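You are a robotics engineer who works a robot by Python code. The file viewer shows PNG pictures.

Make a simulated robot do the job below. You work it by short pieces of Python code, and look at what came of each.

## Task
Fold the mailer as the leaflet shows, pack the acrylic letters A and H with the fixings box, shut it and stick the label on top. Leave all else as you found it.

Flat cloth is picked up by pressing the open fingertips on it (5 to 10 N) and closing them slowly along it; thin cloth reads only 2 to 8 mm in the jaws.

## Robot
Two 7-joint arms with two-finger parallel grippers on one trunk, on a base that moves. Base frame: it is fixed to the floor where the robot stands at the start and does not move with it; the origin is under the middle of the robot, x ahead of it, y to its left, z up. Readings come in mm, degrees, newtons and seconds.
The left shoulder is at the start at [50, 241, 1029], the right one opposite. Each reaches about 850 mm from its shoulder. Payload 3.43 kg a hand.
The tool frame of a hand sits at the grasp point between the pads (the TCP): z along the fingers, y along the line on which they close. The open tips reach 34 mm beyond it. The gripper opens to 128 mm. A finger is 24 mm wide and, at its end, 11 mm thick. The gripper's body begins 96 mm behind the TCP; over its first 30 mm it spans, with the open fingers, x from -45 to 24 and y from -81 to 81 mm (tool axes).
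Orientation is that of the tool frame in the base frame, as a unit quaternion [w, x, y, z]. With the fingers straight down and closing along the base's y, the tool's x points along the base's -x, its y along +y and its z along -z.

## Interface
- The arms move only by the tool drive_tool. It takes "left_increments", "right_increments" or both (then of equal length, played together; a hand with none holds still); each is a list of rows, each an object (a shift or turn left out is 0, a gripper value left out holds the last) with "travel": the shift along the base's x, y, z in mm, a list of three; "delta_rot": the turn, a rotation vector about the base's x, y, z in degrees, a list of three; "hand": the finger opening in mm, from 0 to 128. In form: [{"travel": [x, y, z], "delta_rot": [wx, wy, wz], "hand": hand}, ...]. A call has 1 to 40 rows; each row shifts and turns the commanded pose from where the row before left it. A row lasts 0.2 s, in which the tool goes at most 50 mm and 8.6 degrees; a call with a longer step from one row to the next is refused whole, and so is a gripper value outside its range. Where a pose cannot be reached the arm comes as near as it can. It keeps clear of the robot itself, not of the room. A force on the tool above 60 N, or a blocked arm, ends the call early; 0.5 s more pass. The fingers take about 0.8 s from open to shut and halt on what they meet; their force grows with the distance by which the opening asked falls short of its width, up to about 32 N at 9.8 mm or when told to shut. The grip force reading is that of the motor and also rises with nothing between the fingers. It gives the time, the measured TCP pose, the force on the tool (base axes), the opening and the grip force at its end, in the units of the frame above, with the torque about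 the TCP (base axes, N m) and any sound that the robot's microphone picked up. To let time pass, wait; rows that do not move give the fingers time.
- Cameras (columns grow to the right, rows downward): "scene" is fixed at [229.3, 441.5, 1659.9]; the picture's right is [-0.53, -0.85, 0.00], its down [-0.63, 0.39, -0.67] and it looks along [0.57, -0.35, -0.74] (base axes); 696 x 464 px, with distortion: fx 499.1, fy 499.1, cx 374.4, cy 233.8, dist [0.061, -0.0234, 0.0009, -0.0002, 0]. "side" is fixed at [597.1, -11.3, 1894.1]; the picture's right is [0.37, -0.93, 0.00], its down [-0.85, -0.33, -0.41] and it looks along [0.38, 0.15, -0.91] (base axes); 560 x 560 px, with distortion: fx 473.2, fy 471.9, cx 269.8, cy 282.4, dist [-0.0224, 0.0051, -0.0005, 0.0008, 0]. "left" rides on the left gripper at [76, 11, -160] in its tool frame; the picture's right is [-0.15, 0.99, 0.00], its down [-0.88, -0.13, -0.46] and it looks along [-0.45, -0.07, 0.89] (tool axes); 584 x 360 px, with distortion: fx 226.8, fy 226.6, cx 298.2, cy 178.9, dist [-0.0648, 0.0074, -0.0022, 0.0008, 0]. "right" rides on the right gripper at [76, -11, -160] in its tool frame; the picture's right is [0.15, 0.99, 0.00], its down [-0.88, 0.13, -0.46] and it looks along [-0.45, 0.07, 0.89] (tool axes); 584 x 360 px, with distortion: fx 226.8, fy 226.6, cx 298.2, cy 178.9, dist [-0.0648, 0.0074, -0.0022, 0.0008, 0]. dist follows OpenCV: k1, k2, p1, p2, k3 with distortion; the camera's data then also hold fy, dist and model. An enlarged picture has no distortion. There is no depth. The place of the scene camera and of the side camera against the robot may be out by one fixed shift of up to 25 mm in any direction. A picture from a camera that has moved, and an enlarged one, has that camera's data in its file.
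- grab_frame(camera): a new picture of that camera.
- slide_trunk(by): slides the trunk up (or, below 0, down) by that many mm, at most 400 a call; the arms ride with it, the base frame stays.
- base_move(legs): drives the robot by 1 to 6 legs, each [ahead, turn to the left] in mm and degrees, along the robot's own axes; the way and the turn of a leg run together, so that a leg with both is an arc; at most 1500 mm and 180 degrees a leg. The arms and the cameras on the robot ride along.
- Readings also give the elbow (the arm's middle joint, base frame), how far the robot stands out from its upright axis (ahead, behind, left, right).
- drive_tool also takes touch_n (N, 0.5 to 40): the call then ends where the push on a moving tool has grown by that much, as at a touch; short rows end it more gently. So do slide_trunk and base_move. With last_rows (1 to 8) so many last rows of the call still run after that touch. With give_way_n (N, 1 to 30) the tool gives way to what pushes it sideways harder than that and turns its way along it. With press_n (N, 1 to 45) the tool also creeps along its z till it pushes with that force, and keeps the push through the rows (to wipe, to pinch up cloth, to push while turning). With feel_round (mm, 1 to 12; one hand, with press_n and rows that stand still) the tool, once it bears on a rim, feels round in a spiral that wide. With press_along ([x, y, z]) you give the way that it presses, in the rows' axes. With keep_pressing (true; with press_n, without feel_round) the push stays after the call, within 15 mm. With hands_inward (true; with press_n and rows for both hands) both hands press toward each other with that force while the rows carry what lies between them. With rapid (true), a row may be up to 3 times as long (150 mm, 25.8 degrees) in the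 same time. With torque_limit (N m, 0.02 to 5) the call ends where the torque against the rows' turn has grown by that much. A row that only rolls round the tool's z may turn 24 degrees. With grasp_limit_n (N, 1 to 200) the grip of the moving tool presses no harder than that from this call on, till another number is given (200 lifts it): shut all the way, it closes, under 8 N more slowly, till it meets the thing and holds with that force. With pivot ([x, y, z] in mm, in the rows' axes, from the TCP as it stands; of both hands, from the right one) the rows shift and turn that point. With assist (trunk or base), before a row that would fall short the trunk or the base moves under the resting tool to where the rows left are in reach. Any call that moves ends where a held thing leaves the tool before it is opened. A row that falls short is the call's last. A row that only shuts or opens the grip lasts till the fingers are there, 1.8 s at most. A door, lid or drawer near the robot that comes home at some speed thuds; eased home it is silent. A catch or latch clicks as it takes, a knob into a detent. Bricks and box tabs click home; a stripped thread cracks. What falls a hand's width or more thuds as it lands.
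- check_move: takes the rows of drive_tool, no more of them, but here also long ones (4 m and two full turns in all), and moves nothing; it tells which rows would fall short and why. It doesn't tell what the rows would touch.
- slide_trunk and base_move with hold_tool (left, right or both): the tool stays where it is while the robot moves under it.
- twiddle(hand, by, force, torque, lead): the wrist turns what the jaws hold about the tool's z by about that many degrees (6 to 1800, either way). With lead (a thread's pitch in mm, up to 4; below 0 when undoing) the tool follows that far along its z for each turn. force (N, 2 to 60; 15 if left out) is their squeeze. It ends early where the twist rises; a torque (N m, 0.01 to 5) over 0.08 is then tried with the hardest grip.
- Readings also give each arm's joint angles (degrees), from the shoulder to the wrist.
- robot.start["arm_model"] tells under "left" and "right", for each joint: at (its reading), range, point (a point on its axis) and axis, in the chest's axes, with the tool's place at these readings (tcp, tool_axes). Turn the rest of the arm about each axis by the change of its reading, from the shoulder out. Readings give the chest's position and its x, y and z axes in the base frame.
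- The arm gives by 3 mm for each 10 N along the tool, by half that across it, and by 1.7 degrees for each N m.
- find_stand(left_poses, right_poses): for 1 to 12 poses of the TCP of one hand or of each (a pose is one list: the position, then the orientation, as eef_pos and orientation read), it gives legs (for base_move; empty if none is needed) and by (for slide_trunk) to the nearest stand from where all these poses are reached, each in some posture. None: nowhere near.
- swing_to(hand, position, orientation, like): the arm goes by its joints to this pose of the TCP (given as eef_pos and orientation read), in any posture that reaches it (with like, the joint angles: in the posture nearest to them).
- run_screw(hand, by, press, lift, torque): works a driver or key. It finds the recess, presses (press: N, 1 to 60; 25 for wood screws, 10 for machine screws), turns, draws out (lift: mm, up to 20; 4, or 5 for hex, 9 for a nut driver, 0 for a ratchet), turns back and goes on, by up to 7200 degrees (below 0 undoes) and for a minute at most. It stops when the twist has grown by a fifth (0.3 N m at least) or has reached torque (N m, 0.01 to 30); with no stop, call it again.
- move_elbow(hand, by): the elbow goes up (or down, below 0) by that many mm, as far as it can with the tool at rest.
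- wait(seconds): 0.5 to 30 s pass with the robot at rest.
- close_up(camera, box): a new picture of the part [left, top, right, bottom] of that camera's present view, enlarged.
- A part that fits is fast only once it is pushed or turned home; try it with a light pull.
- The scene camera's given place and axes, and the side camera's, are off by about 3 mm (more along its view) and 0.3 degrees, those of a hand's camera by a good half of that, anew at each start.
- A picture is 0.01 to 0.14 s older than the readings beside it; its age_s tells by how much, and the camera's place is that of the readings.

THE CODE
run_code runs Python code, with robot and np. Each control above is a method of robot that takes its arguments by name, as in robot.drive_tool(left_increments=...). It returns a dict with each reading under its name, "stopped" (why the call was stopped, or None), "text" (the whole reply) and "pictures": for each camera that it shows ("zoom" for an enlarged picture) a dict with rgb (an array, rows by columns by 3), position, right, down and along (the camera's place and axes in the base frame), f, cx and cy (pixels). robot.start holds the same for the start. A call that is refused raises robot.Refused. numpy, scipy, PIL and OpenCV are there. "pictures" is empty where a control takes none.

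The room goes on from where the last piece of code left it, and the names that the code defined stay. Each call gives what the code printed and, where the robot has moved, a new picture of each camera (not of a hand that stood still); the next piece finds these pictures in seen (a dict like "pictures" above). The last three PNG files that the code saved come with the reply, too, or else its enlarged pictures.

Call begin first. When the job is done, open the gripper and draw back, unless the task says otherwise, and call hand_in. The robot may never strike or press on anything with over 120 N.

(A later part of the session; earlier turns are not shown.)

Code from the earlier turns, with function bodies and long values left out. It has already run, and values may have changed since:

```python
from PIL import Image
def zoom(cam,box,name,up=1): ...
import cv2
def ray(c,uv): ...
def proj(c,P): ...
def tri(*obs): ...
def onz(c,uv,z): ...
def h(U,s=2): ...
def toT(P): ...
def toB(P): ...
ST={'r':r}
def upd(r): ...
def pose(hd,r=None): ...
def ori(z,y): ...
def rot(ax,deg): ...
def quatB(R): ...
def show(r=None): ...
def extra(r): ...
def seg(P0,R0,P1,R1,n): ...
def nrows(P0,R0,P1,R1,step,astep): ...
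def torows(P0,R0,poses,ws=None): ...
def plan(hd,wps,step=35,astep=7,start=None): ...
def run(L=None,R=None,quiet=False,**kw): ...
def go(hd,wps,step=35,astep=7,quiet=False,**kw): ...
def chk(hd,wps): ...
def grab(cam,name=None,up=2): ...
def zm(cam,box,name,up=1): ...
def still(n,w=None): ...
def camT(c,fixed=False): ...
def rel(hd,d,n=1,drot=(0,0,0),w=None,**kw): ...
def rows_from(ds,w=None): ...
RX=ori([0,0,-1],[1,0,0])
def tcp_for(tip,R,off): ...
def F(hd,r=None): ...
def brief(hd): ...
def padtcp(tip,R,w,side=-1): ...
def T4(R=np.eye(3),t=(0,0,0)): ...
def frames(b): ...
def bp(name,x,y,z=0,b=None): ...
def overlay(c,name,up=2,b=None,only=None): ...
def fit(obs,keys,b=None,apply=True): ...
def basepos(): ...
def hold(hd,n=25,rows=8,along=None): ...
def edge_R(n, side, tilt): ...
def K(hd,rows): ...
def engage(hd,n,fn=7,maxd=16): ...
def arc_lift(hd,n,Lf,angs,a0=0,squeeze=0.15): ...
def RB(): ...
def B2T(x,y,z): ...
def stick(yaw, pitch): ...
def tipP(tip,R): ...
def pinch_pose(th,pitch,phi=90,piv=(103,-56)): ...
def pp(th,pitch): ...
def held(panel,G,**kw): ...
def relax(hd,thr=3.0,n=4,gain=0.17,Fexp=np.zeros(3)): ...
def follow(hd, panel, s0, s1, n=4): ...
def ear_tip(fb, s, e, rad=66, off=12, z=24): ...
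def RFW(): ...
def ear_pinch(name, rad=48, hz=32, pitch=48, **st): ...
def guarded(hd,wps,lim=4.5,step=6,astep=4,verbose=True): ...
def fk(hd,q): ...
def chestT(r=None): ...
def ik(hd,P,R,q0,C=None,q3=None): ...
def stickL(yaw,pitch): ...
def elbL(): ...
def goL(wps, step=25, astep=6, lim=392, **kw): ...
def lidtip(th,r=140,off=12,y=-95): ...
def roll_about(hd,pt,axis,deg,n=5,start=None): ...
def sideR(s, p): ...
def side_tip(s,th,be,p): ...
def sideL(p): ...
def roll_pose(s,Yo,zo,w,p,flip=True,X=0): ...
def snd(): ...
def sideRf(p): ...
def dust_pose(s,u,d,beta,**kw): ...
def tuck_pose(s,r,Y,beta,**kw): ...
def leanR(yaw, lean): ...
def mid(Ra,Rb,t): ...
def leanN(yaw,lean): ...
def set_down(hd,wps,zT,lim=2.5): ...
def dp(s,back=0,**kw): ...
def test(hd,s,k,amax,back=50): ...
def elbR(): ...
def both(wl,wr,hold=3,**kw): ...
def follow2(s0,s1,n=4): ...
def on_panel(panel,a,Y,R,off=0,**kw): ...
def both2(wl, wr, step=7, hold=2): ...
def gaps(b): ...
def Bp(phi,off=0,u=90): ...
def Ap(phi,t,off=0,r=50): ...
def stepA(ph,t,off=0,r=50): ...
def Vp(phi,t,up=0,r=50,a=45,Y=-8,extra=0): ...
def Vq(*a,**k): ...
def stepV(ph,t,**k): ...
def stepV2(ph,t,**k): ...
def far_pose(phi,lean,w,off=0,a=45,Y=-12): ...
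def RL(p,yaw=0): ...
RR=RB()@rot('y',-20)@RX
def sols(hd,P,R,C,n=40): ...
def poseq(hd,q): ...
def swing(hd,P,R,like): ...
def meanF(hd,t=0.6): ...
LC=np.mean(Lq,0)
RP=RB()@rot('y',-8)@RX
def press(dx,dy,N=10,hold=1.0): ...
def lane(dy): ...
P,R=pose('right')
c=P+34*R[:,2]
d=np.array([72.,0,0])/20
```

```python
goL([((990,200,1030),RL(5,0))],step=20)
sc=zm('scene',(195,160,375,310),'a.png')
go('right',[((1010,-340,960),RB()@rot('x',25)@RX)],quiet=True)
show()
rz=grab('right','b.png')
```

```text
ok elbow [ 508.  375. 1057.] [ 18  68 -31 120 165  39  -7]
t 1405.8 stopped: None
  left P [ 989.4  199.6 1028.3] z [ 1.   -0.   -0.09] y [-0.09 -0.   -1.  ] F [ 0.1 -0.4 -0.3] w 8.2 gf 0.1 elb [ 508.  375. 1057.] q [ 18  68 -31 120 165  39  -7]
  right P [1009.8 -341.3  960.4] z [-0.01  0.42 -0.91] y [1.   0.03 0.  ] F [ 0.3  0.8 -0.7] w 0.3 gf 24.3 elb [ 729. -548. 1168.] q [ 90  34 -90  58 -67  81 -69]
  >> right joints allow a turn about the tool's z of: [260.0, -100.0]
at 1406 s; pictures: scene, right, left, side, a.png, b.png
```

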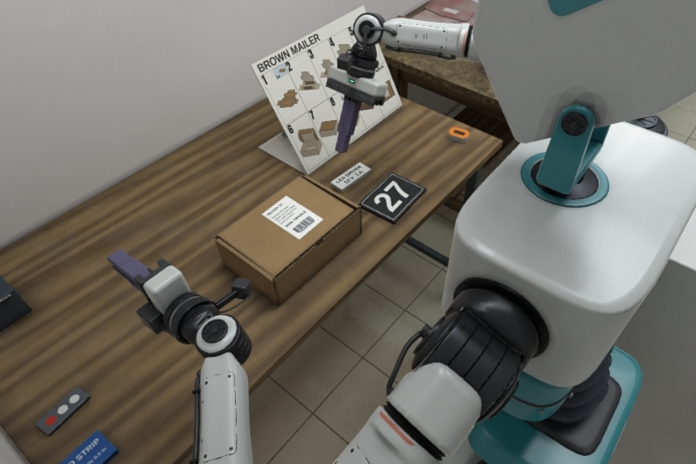

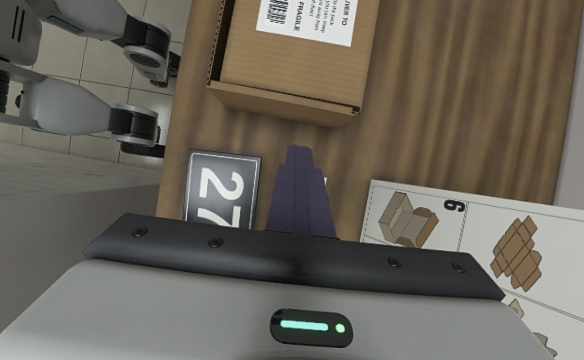

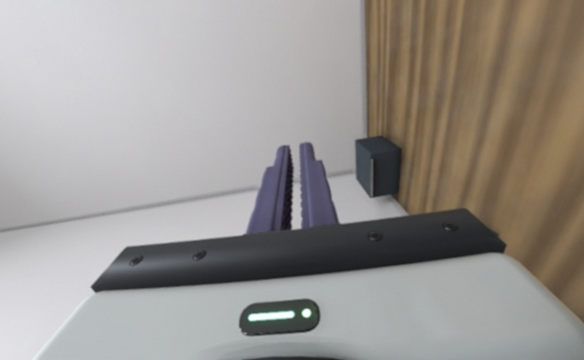

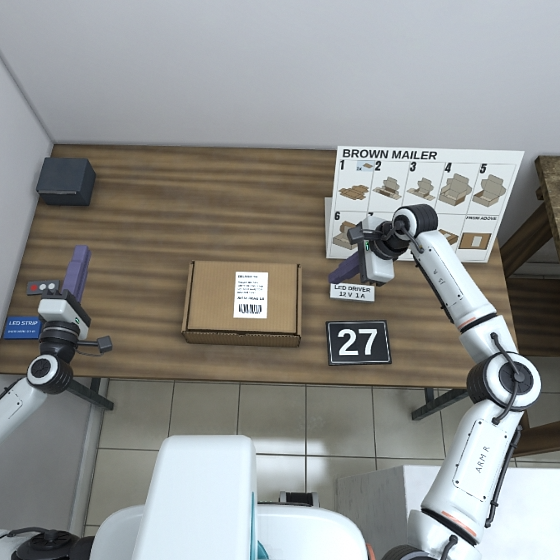

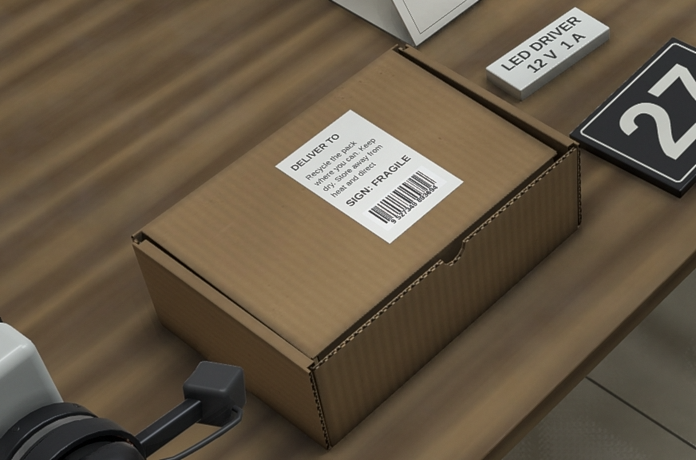

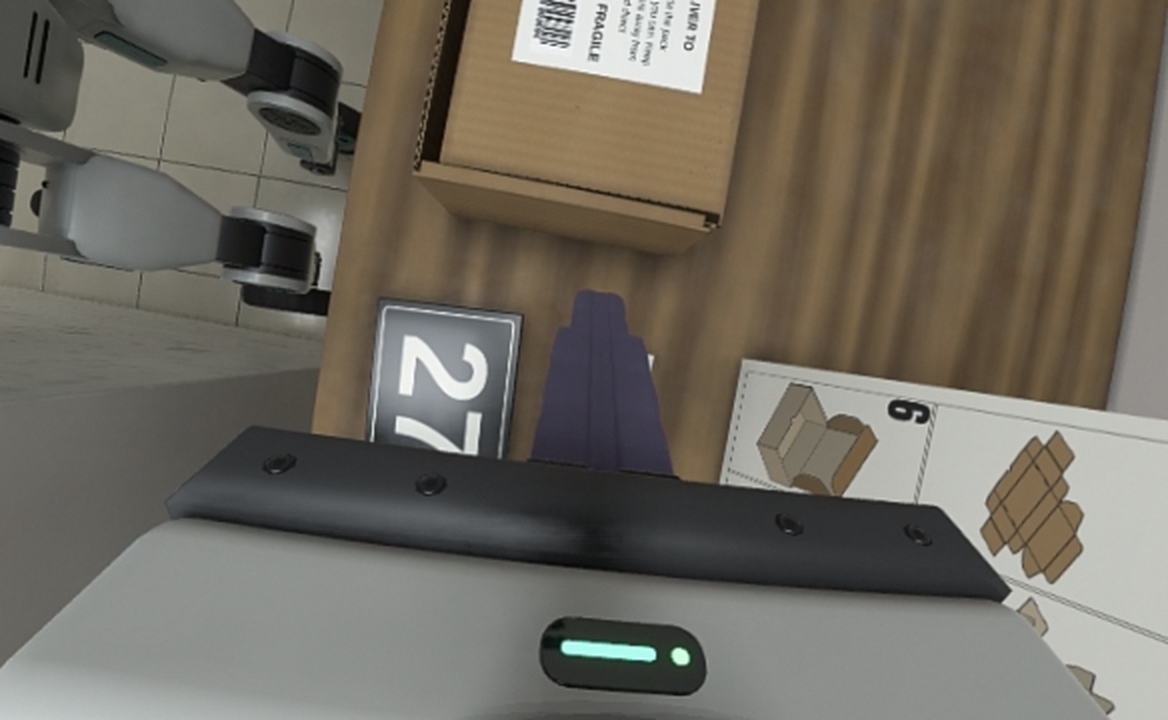

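```python
c=np.array([1040,-124,872.])
go('right',[((1010,-250,980),RP),(tipP(c+[0,0,18],RP),RP)],step=25,quiet=True)
go('right',[(tipP(c+[0,0,1.5],RP),RP)],step=5,quiet=True);brief('right')
run(R=still(8)+rows_from([np.array([-1.5,0,0])]*12)+still(4),quiet=True,press_n=8,press_along=[0,0,-1]);brief('right');snd()
rel('right',np.array([0,0,25.]),3,quiet=True)
go('right',[((1010,-250,980),RP),((1010,-340,960),RB()@rot('x',25)@RX)],quiet=True)
sb=zm('side',(170,230,320,380),'a.png')
sc=zm('scene',(195,160,375,310),'b.png')
rz=zm('right',(180,0,400,140),'c.png')
```

```text
right [1038.  -124.5  909.9] F [ 0.4 -0.1 -0.1] T [-0.02, 0.02, -0.03] w 0.3 
right [1020.8 -123.7  904.6] F [3.9 0.2 8. ] T [0.03, -0.04, -0.01] w 0.3
at 1417 s; pictures: scene, side, a.png, b.png, c.png
```

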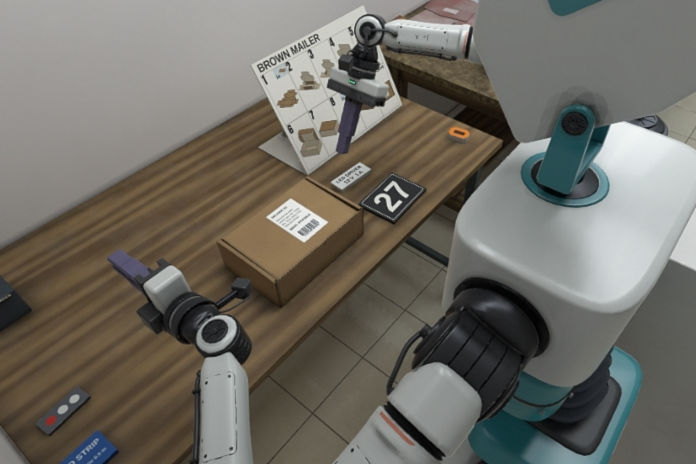

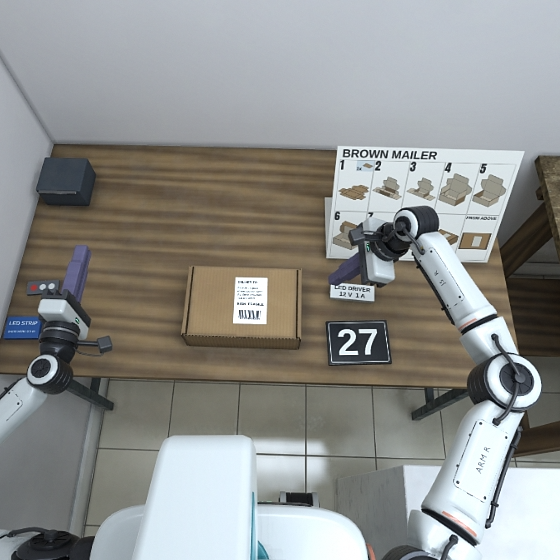

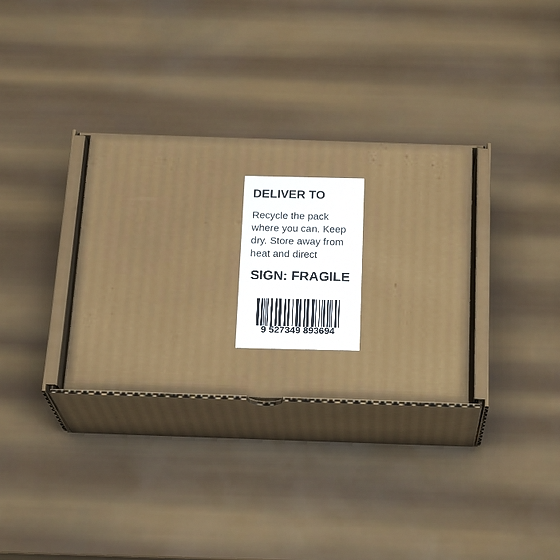

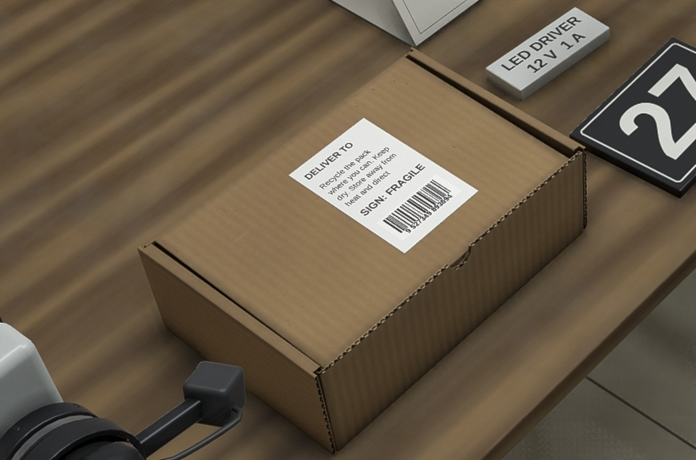

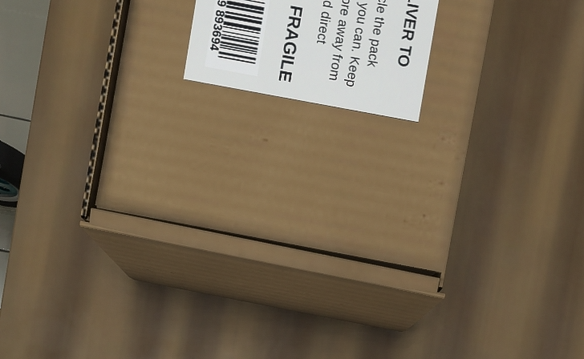

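```python
def inbox(bx,lb):
    Hm=cv2.getPerspectiveTransform(np.float32(bx),np.float32([(88,135),(88,-135),(-88,-135),(-88,135)]))
    return cv2.perspectiveTransform(np.float32([lb]),Hm)[0].round(1).tolist()
print(inbox([(64,147),(479,147),(488,402),(43,403)],[(237,184),(356,184),(357,353),(234,355)]))
print(inbox([(74,130),(491,143),(489,400),(42,387)],[(245,176),(364,179),(359,351),(236,348)]))
goL([((990,110,1050),RL(-5,0))],step=20)
now=grab('side');s0=robot.start['pictures']['side']['rgb']
def crop(a,b,u): return Image.fromarray(a).crop(b).resize(((b[2]-b[0])*u,(b[3]-b[1])*u),Image.LANCZOS)
im=Image.new('RGB',(1200,1200));im.paste(crop(s0,(0,140,120,380),5),(0,0));im.paste(crop(now['rgb'],(0,140,120,380),5),(600,0));im.save('a.png')
im=Image.new('RGB',(1120,1040));im.paste(crop(s0,(0,130,560,390),2),(0,0));im.paste(crop(now['rgb'],(0,130,560,390),2),(0,520));im.save('b.png')
ls=zm('side',(0,275,93,368),'c.png')
```

```text
[[61.0, 21.899999618530273], [60.900001525878906, -54.79999923706055], [-55.900001525878906, -55.29999923706055], [-57.099998474121094, 20.299999237060547]]
[[58.599998474121094, 22.5], [59.0, -53.70000076293945], [-58.79999923706055, -55.099998474121094], [-59.20000076293945, 20.100000381469727]]
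ok elbow [543. 324. 978.] [ 20  50 -36 122 147  48 -11]
at 1419 s; pictures: scene, left, side, a.png, b.png, c.png
```

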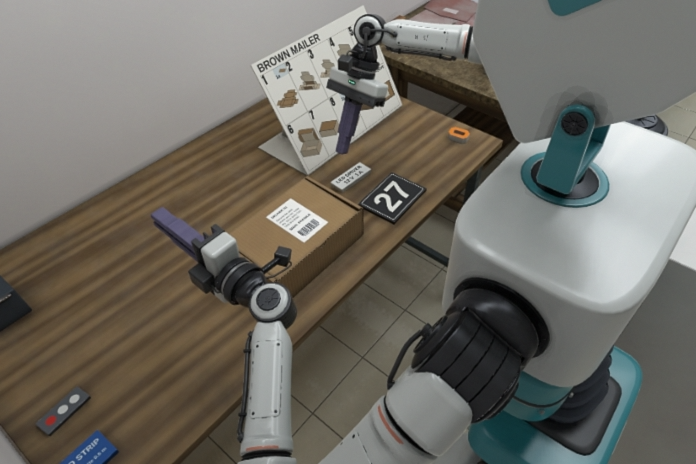

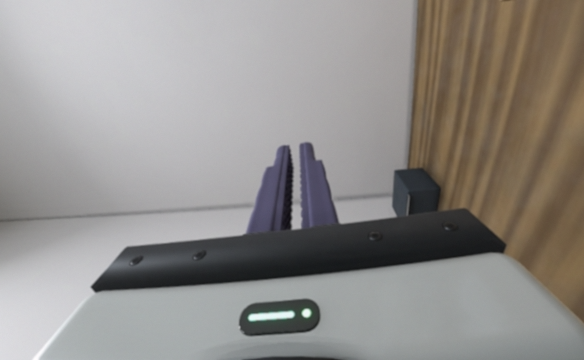

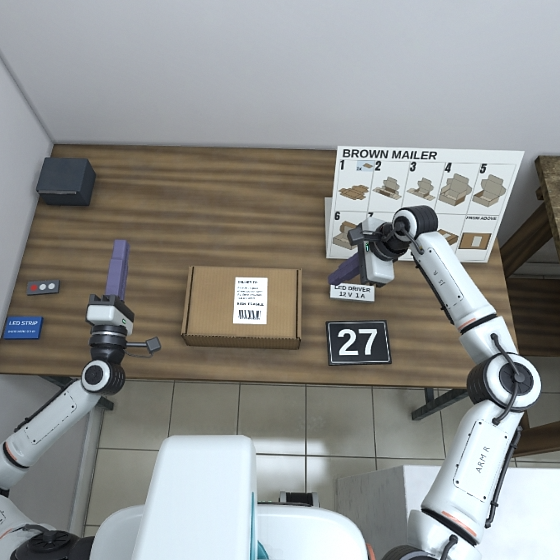

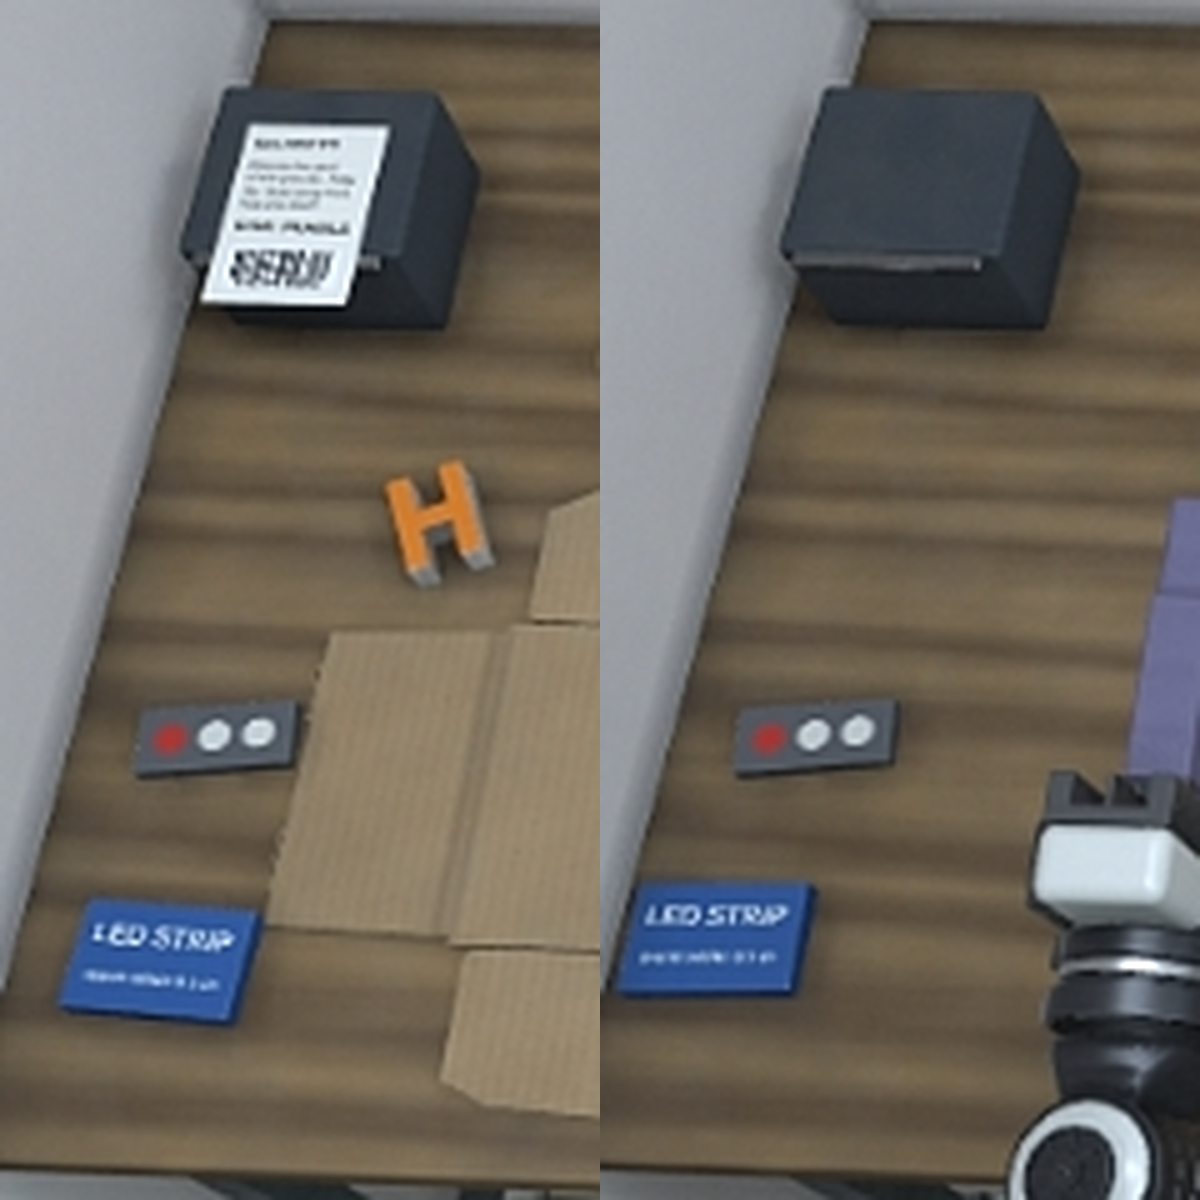

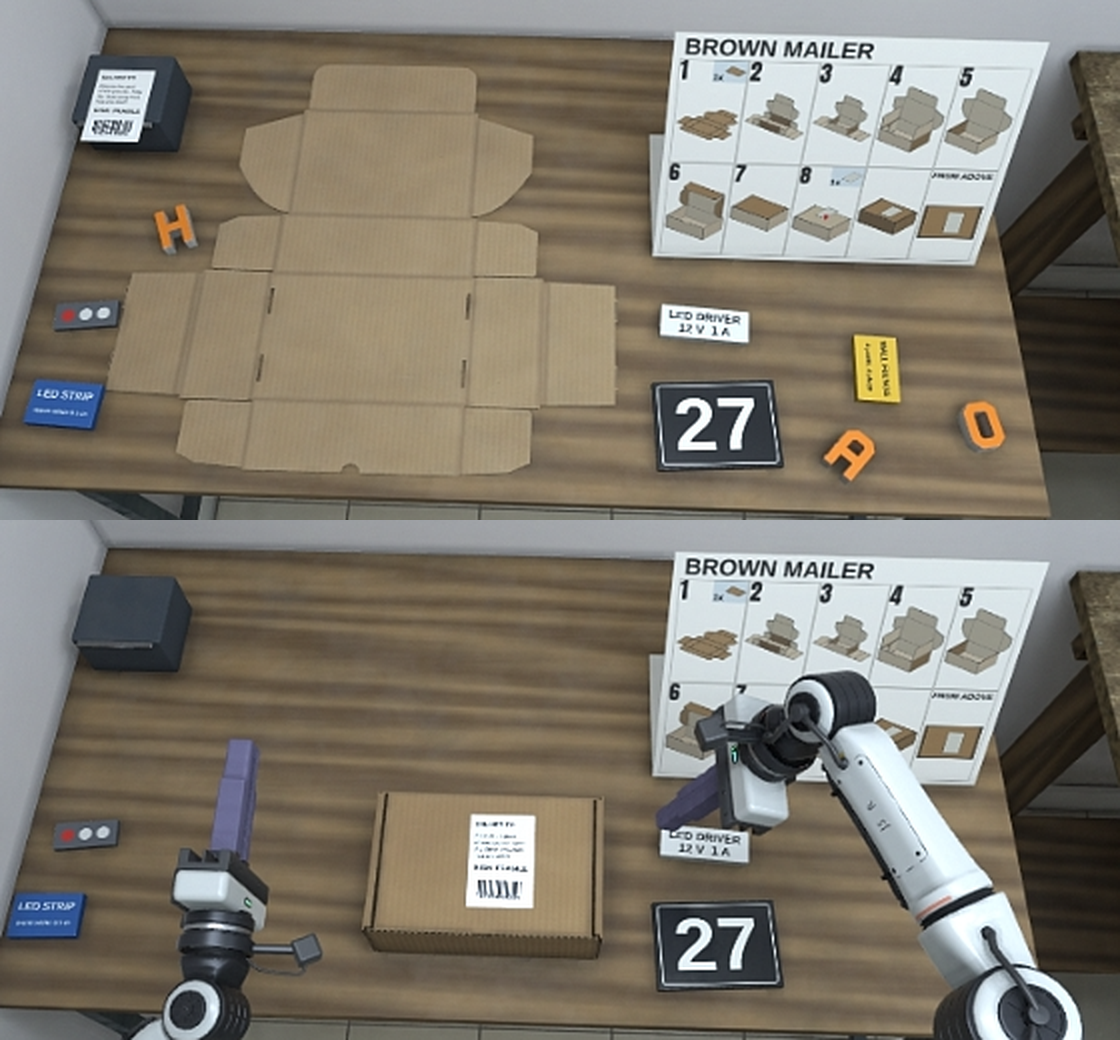

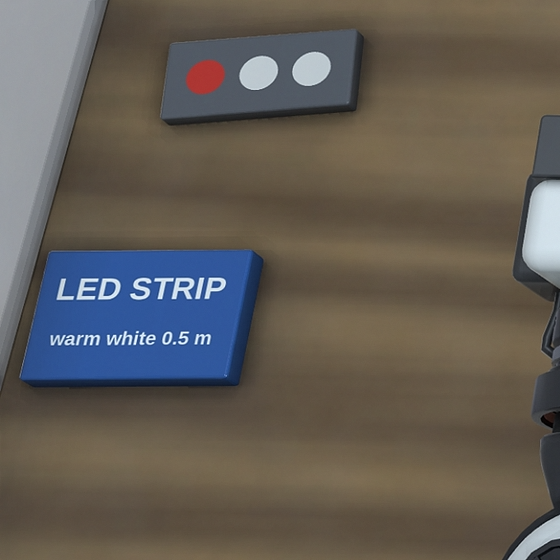

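```python
b0=zm('side',(220,260,313,353),'a.png')
c=np.array([1020,-141,872.])
go('right',[((1010,-250,980),RP),(tipP(c+[0,0,18],RP),RP)],step=25,quiet=True)
go('right',[(tipP(c+[0,0,1.5],RP),RP)],step=5,quiet=True)
run(R=still(10),quiet=True,press_n=2.5,press_along=[0,0,-1]);brief('right')
for i in range(2):
    run(R=rows_from([np.array([-1.5,0,0])]*6),quiet=True,press_n=2.5,press_along=[0,0,-1]);brief('right')
rel('right',np.array([0,0,25.]),3,quiet=True)
go('right',[((1010,-250,980),RP),((1010,-340,960),RB()@rot('x',25)@RX)],quiet=True)
b1=zm('side',(220,260,313,353),'b.png')
# LED strip: start and present corners
s0c=camT(robot.start['pictures']['side'])
old=[onz(s0c,(u/5-.5,140+v/5-.5),795) for u,v in [(93,898),(255,912),(228,1018),(60,1006)]]
new=[onz(now,((u-600)/5-.5,140+v/5-.5),795) for u,v in [(645,884),(810,884),(786,990),(616,992)]]
print(np.round(old),np.round(new),np.mean(old,0)-np.mean(new,0))
q0=np.array(ST['r']['left_joint angles'],float)
Rv=rot('x',8)@RL(90)
for m,q,e in sols('left',np.array([920,395,830.]),Rv,chestT(),30)[:12]: print(round(m),q.round().astype(int),e.round())
```

```text
right [1014.9 -143.4  903.8] F [-0.9 -0.6  1.8] T [-0.01, 0.05, 0.04] w 0.3 
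right [1006.7 -142.9  904.5] F [ 0.5 -0.9  2.4] T [-0.01, -0.07, 0.0] w 0.3 
right [ 998.9 -143.1  904.6] F [ 0.5 -0.2  0.5] T [-0.0, -0.01, 0.02] w 0.3 
[[942. 437. 795.]
 [937. 354. 795.]
 [883. 355. 795.]
 [886. 440. 795.]] [[949. 463. 795.]
 [951. 380. 795.]
 [896. 379. 795.]
 [893. 463. 795.]] [-10.1 -24.9   0. ]
40 [ 81  59 -97  61  85 -75  93] [ 630.  348. 1140.]
39 [  87   59 -108   61  -90   72  -87] [ 634.  346. 1155.]
39 [ 80  59 -95  61 -96  76 -87] [ 629.  348. 1137.]
34 [ 70  59 -78  61  76 -81  92] [ 624.  347. 1114.]
24 [ 66   1  70  61 -63 -88  33] [ 743.  119. 1050.]
24 [ 69   1  75  61 -68 -85  31] [ 748.  115. 1062.]
23 [ 53  53 -44  61  56 -92  87] [ 621.  332. 1063.]
23 [ 83   0 101  61 -94 -70  29] [ 766.  113. 1131.]
23 [ 72   0  81  61 -74 -82  30] [ 754.  112. 1076.]
23 [ 77   0  89  61 -82 -77  29] [ 760.  110. 1098.]
21 [ 50  52 -37  61  52 -94  86] [ 622.  327. 1052.]
20 [ 59   5  57  61 -50 -95  37] [ 727.  136. 1020.]
at 1431 s; pictures: scene, side, a.png, b.png
```

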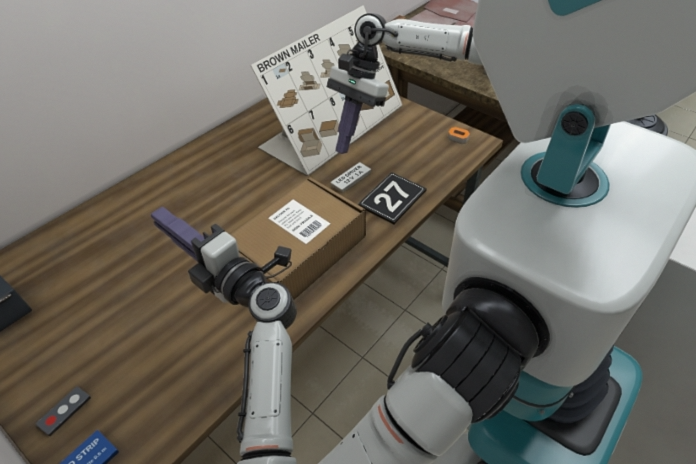

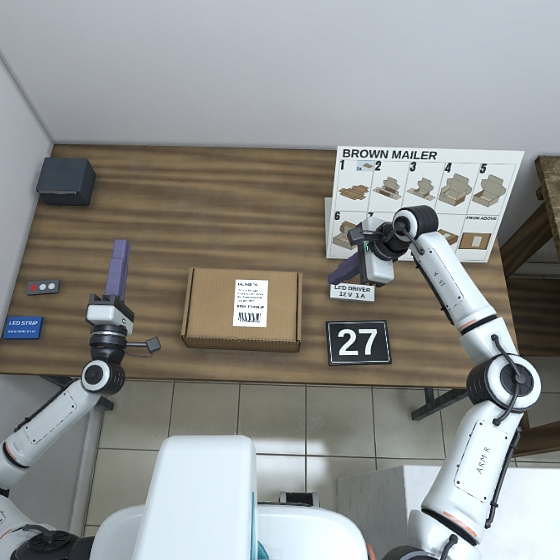

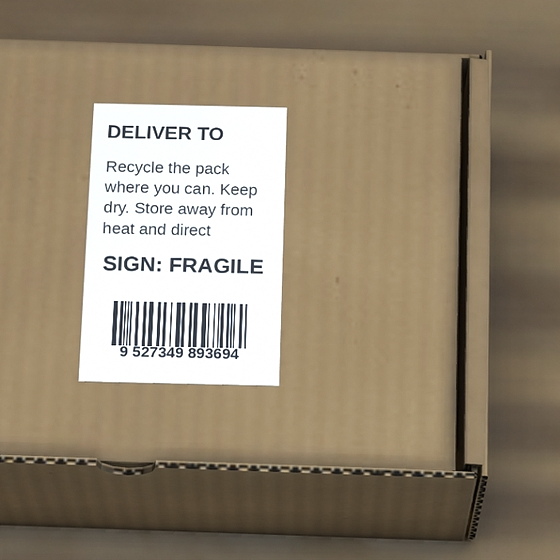

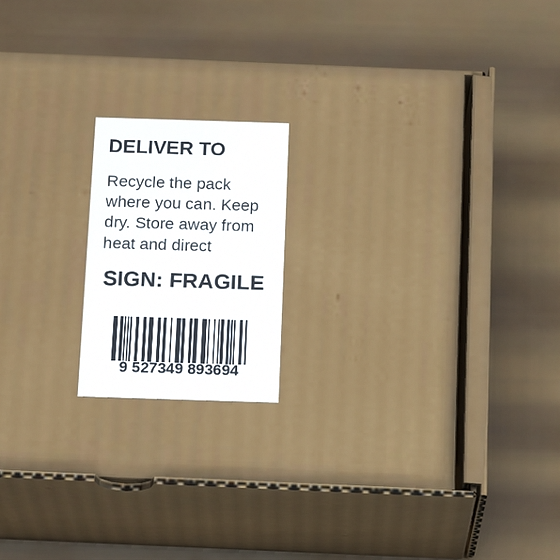

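```python
q0=np.array(ST['r']['left_joint angles'],float)
Ph=np.array([960,340,950.])
qt,e,pts=ik('left',Ph,Rv,np.array([81,50,-97,61,85,-75,93.]),q3=-97);print(qt.round(),e,pts[3].round())
C=chestT()
for s in np.linspace(0,1,9):
    q=q0+(qt-q0)*s;M,pp=fk('left',q);T=C@M
    print(round(s,2),'tcp',T[:3,3].round(),'z',T[:3,2].round(2),'elb',(C@[*pp[3],1])[:3].round(),'wr',(C@[*pp[5],1])[:3].round())
```

```text
[ 95.  53. -97.  61.  86. -90.  97.] 1.7136414106050167e-05 [ 660.  326. 1186.]
0.0 tcp [ 992.  111. 1051.] z [ 1.  -0.   0.1] elb [545. 320. 979.] wr [ 757.  111. 1030.]
0.12 tcp [1015.   52. 1070.] z [ 0.9 -0.3  0.2] elb [574. 320. 995.] wr [ 792.  115. 1027.]
0.25 tcp [1025.    2. 1063.] z [ 0.8 -0.5  0.1] elb [ 599.  320. 1016.] wr [ 827.  124. 1029.]
0.38 tcp [1029.  -26. 1031.] z [ 0.7 -0.7 -0. ] elb [ 620.  321. 1039.] wr [ 860.  139. 1036.]
0.5 tcp [1030.  -18.  983.] z [ 0.6 -0.8 -0.3] elb [ 638.  322. 1066.] wr [ 891.  160. 1049.]
0.62 tcp [1031.   31.  935.] z [ 0.5 -0.7 -0.6] elb [ 651.  322. 1095.] wr [ 919.  188. 1071.]
0.75 tcp [1025.  118.  906.] z [ 0.3 -0.5 -0.8] elb [ 659.  323. 1125.] wr [ 941.  223. 1100.]
0.88 tcp [1004.  228.  910.] z [ 0.2 -0.1 -1. ] elb [ 662.  325. 1156.] wr [ 955.  263. 1138.]
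1.0 tcp [960. 340. 950.] z [-0.   0.1 -1. ] elb [ 660.  326. 1186.] wr [ 960.  307. 1184.]
at 1431 s; pictures: none, as the robot has not moved
```

```python
qm=np.array([85,52,-92,70,95,-12,70.])
def path(qa,qb,n=5):
    for s in np.linspace(0,1,n):
        q=qa+(qb-qa)*s;M,pp=fk('left',q);T=C@M
        print(round(s,2),'tcp',T[:3,3].round(),'elb',(C@[*pp[3],1])[:3].round())
path(q0,qm);path(qm,qt)
Pm,Rm=poseq('left',qm)
try:
    r=swing('left',Pm,Rm,qm);print(r['text'][:300])
except robot.Refused as e: print('refused',e)
show()
```

```text
0.0 tcp [ 992.  111. 1051.] elb [545. 320. 979.]
0.25 tcp [1040.   65. 1073.] elb [ 592.  320. 1009.]
0.5 tcp [1081.   42. 1068.] elb [ 629.  321. 1050.]
0.75 tcp [1125.   73. 1047.] elb [ 653.  322. 1099.]
1.0 tcp [1164.  180. 1041.] elb [ 662.  324. 1151.]
0.0 tcp [1164.  180. 1041.] elb [ 662.  324. 1151.]
0.25 tcp [1137.  212.  991.] elb [ 662.  324. 1160.]
0.5 tcp [1091.  254.  956.] elb [ 662.  325. 1169.]
0.75 tcp [1031.  299.  941.] elb [ 661.  325. 1178.]
1.0 tcp [960. 340. 950.] elb [ 660.  326. 1186.]
t: 1434.5
left_eef_pos: [1033.0, 563.0, 1041.0]
left_orientation: [0.465, -0.504, 0.634, -0.357]
left_contact_force: [-0.3, 0.7, 0.5]
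left_torque: [-0.02, -0.01, 0.01]
left_gripper_width: 8.2
left_finger_force: 0.0
left_joint angles: [83.5, 51.8, -90.2, 69.7, 94.1, -12.0, 69.7]
left_elbow: [512.3, 5
t 1434.5 stopped: None
  left P [1162.6  179.8 1041. ] z [ 0.9  -0.31 -0.31] y [-0.21  0.33 -0.92] F [-0.   0.8  0.5] w 8.2 gf 0.0 elb [ 661.  322. 1148.] q [ 84  52 -90  70  94 -12  70]
  right P [1009.  -338.4  960.3] z [-0.01  0.43 -0.9 ] y [1.   0.03 0.  ] F [0.6 0.2 1. ] w 0.3 gf 24.6 elb [ 730. -551. 1171.] q [ 90  34 -89  59 -68  80 -68]
at 1435 s; pictures: scene, left, side
```

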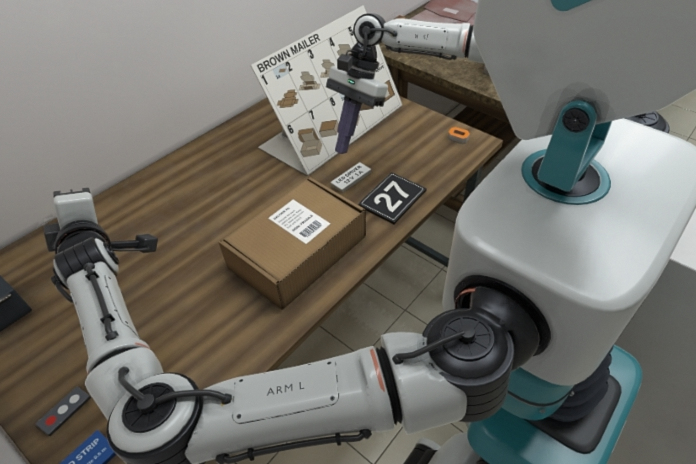

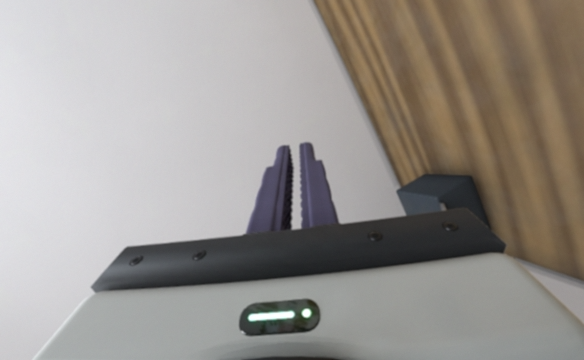

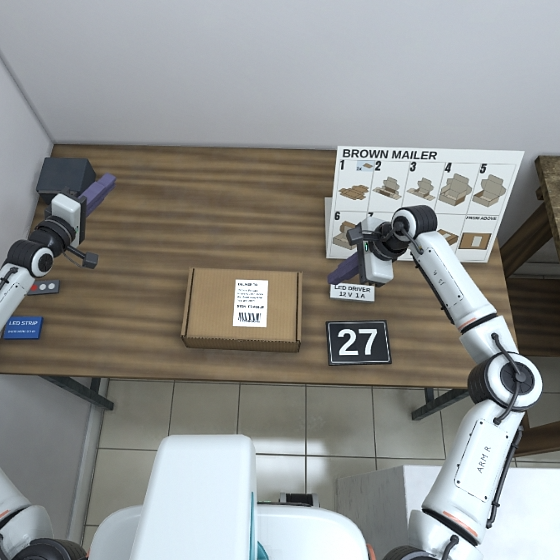

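```python
r=swing('left',Ph,Rv,qt)
ok=goL([((930,350,900),Rv,90)],step=15)
show()
ll=zm('left',(190,100,410,240),'a.png')
```

```text
ok elbow [ 632.  347. 1159.] [ 86  59 -90  69  82 -87 100]
t 1438.7 stopped: None
  left P [931.1 350.5 901.5] z [-0.    0.14 -0.99] y [-1. -0.  0.] F [0.3 1.4 0.2] w 89.8 gf 0.0 elb [ 632.  347. 1159.] q [ 86  59 -90  69  82 -87 100]
  right P [1009.2 -338.6  960.3] z [-0.01  0.43 -0.9 ] y [1.   0.03 0.  ] F [-0.1 -0.3  0.8] w 0.3 gf 24.2 elb [ 730. -549. 1171.] q [ 90  34 -89  59 -68  80 -68]
  >> left joints allow a turn about the tool's z of: [270.0, -70.0]
at 1439 s; pictures: scene, left, side, a.png
```

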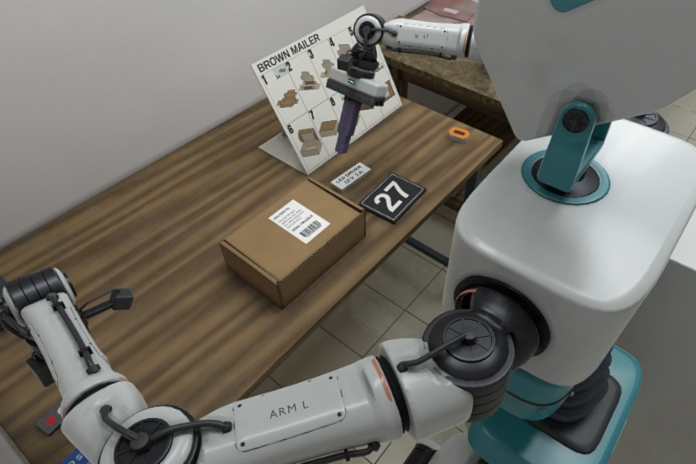

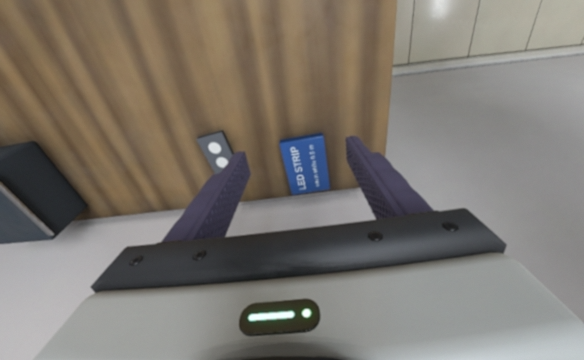

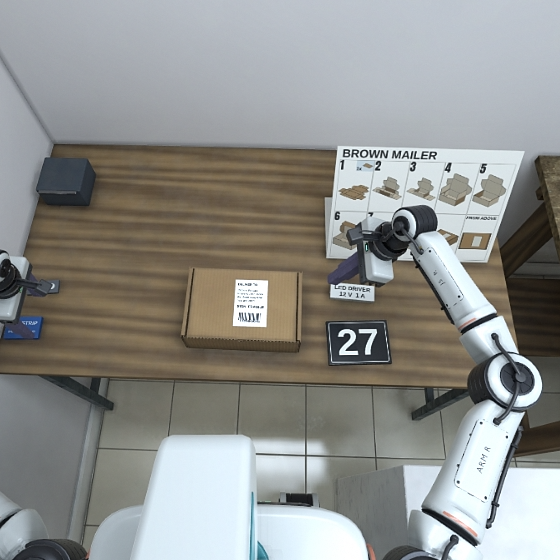

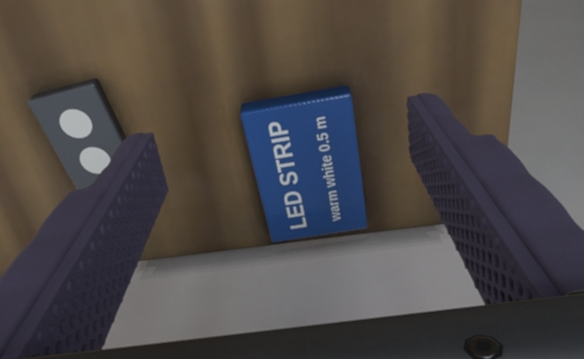

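```python
cs=[onz(ll,uv,795) for uv in [(241,112),(352,95),(367,228),(272,241)]];print(np.round(cs,1))
print('bottom edge',onz(ll,(244,103),781),onz(ll,(348,87),781))
print('wall',onz(ll,(150,260),781),onz(ll,(440,224),781))
print(tri((ll,(241,112)),(ls,(254,250))),tri((ll,(352,95)),(ls,(227,381))))
```

```text
[[953.9 372.4 795. ]
 [899.4 371.8 795. ]
 [897.6 454.  795. ]
 [952.  454.6 795. ]]
bottom edge [953.4 374.2 781. ] [900.  373.7 781. ]
wall [1030.1  468.4  781. ] [853.2 469.1 781. ]
(array([954.9, 380.9, 784.1]), [3.2, 3.2]) (array([897.9, 381.2, 780.8]), [2.5, 2.5])
at 1439 s; pictures: none, as the robot has not moved
```

```python
Rg2=rot('z',1)@Rv
tp=np.array([925.7,400,787.])
ok=goL([(tipP(tp+[0,-8,45],Rg2),Rg2,80)],step=12)
ok=ok and guarded('left',[(tipP(tp+[0,0,18],Rg2),Rg2,80),(tipP(tp+[0,0,6],Rg2),Rg2,80),(tipP(tp,Rg2),Rg2,80)],lim=3)
if ok:
    run(L=still(3,62),quiet=True);run(L=still(6,0),quiet=True,grasp_limit_n=12)
show()
ll=zm('left',(190,100,410,240),'a.png')
```

```text
ok elbow [ 628.  349. 1147.] [ 81  60 -90  62  82 -82  95]
0 left [925.7 395.  838. ] F [-0.8 -0.   0.2] T [0.01, 0.01, -0.01] w 79.9 
1 left [924.8 393.9 827.1] F [-0.4  0.9  0.6] T [-0.02, -0.02, 0.02] w 79.9 
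2 left [926.1 396.7 819.2] F [ 1.2 -0.3  0.5] T [0.01, -0.04, -0.02] w 79.9 
t 1447.3 stopped: None
  left P [925.1 396.5 821. ] z [-0.01  0.14 -0.99] y [-1.   -0.02  0.  ] F [ 0.2 -0.2 -1.7] w 55.1 gf 9.4 elb [ 634.  342. 1130.] q [ 76  57 -90  57  82 -76  92]
  right P [1009.2 -338.5  960.3] z [-0.01  0.43 -0.9 ] y [1.   0.03 0.  ] F [-1.  -0.5 -0.2] w 0.3 gf 24.5 elb [ 730. -549. 1171.] q [ 90  34 -89  59 -68  80 -68]
  >> left joints allow a turn about the tool's z of: [260.0, -80.0]
at 1447 s; pictures: scene, left, side, a.png
```

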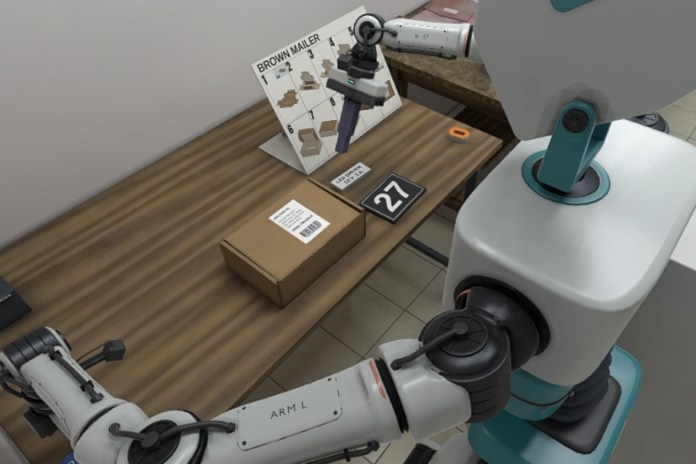

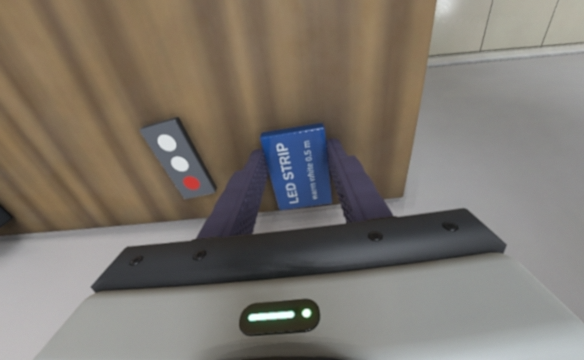

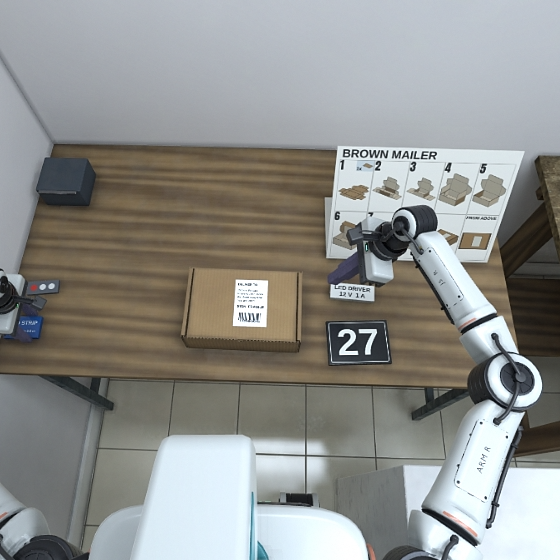

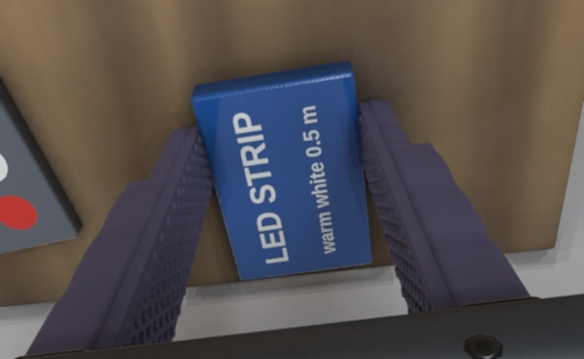

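```python
P,R=pose('left');Rn=rot('z',-4.4)@R;Pn=P+[-11.3,-24.9,0]
ok=guarded('left',[(P+[0,0,4],R),(Pn+[0,0,4],Rn),(Pn+[0,0,0.3],Rn)],lim=4,step=5)
run(L=still(3,64),quiet=True);run(L=still(3,80),quiet=True);brief('left')
goL([(Pn+[0,0,40],Rn,80),(Pn+[30,-100,130],Rn,80)],step=15)
show()
now=grab('side')
im=Image.new('RGB',(1200,1200));im.paste(crop(s0,(0,140,120,380),5),(0,0));im.paste(crop(now['rgb'],(0,140,120,380),5),(600,0));im.save('a.png')
```

```text
0 left [926.2 396.8 825. ] F [-0.4  0.  -0.7] T [0.02, 0.02, 0.0] w 55.1 
1 left [912.  369.6 822. ] F [-0.1  0.4 -0.5] T [0.0, 0.0, 0.0] w 55.1 
2 left [915.6 372.1 823.2] F [ 0.2 -0.2 -0.6] T [-0.01, 0.01, -0.02] w 55.1 
left [915.6 372.1 823.2] F [-0.1 -0.3  0.9] T [0.01, -0.03, 0.05] w 80.2 
ok elbow [ 655.  325. 1166.] [ 91  54 -88  76  82 -96 107]
t 1459.0 stopped: None
  left P [942.5 272.8 948.7] z [-0.    0.14 -0.99] y [-1.    0.06  0.01] F [-0.2 -0.2  1.1] w 80.2 gf 0.1 elb [ 655.  325. 1166.] q [ 91  54 -88  76  82 -96 107]
  right P [1009.2 -338.5  960.4] z [-0.01  0.43 -0.9 ] y [1.   0.03 0.  ] F [ 0.2 -0.5 -0.7] w 0.3 gf 24.4 elb [ 732. -551. 1167.] q [ 90  34 -89  59 -68  81 -68]
  >> left joints allow a turn about the tool's z of: [280.0, -60.0]
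at 1459 s; pictures: scene, left, side, a.png
```

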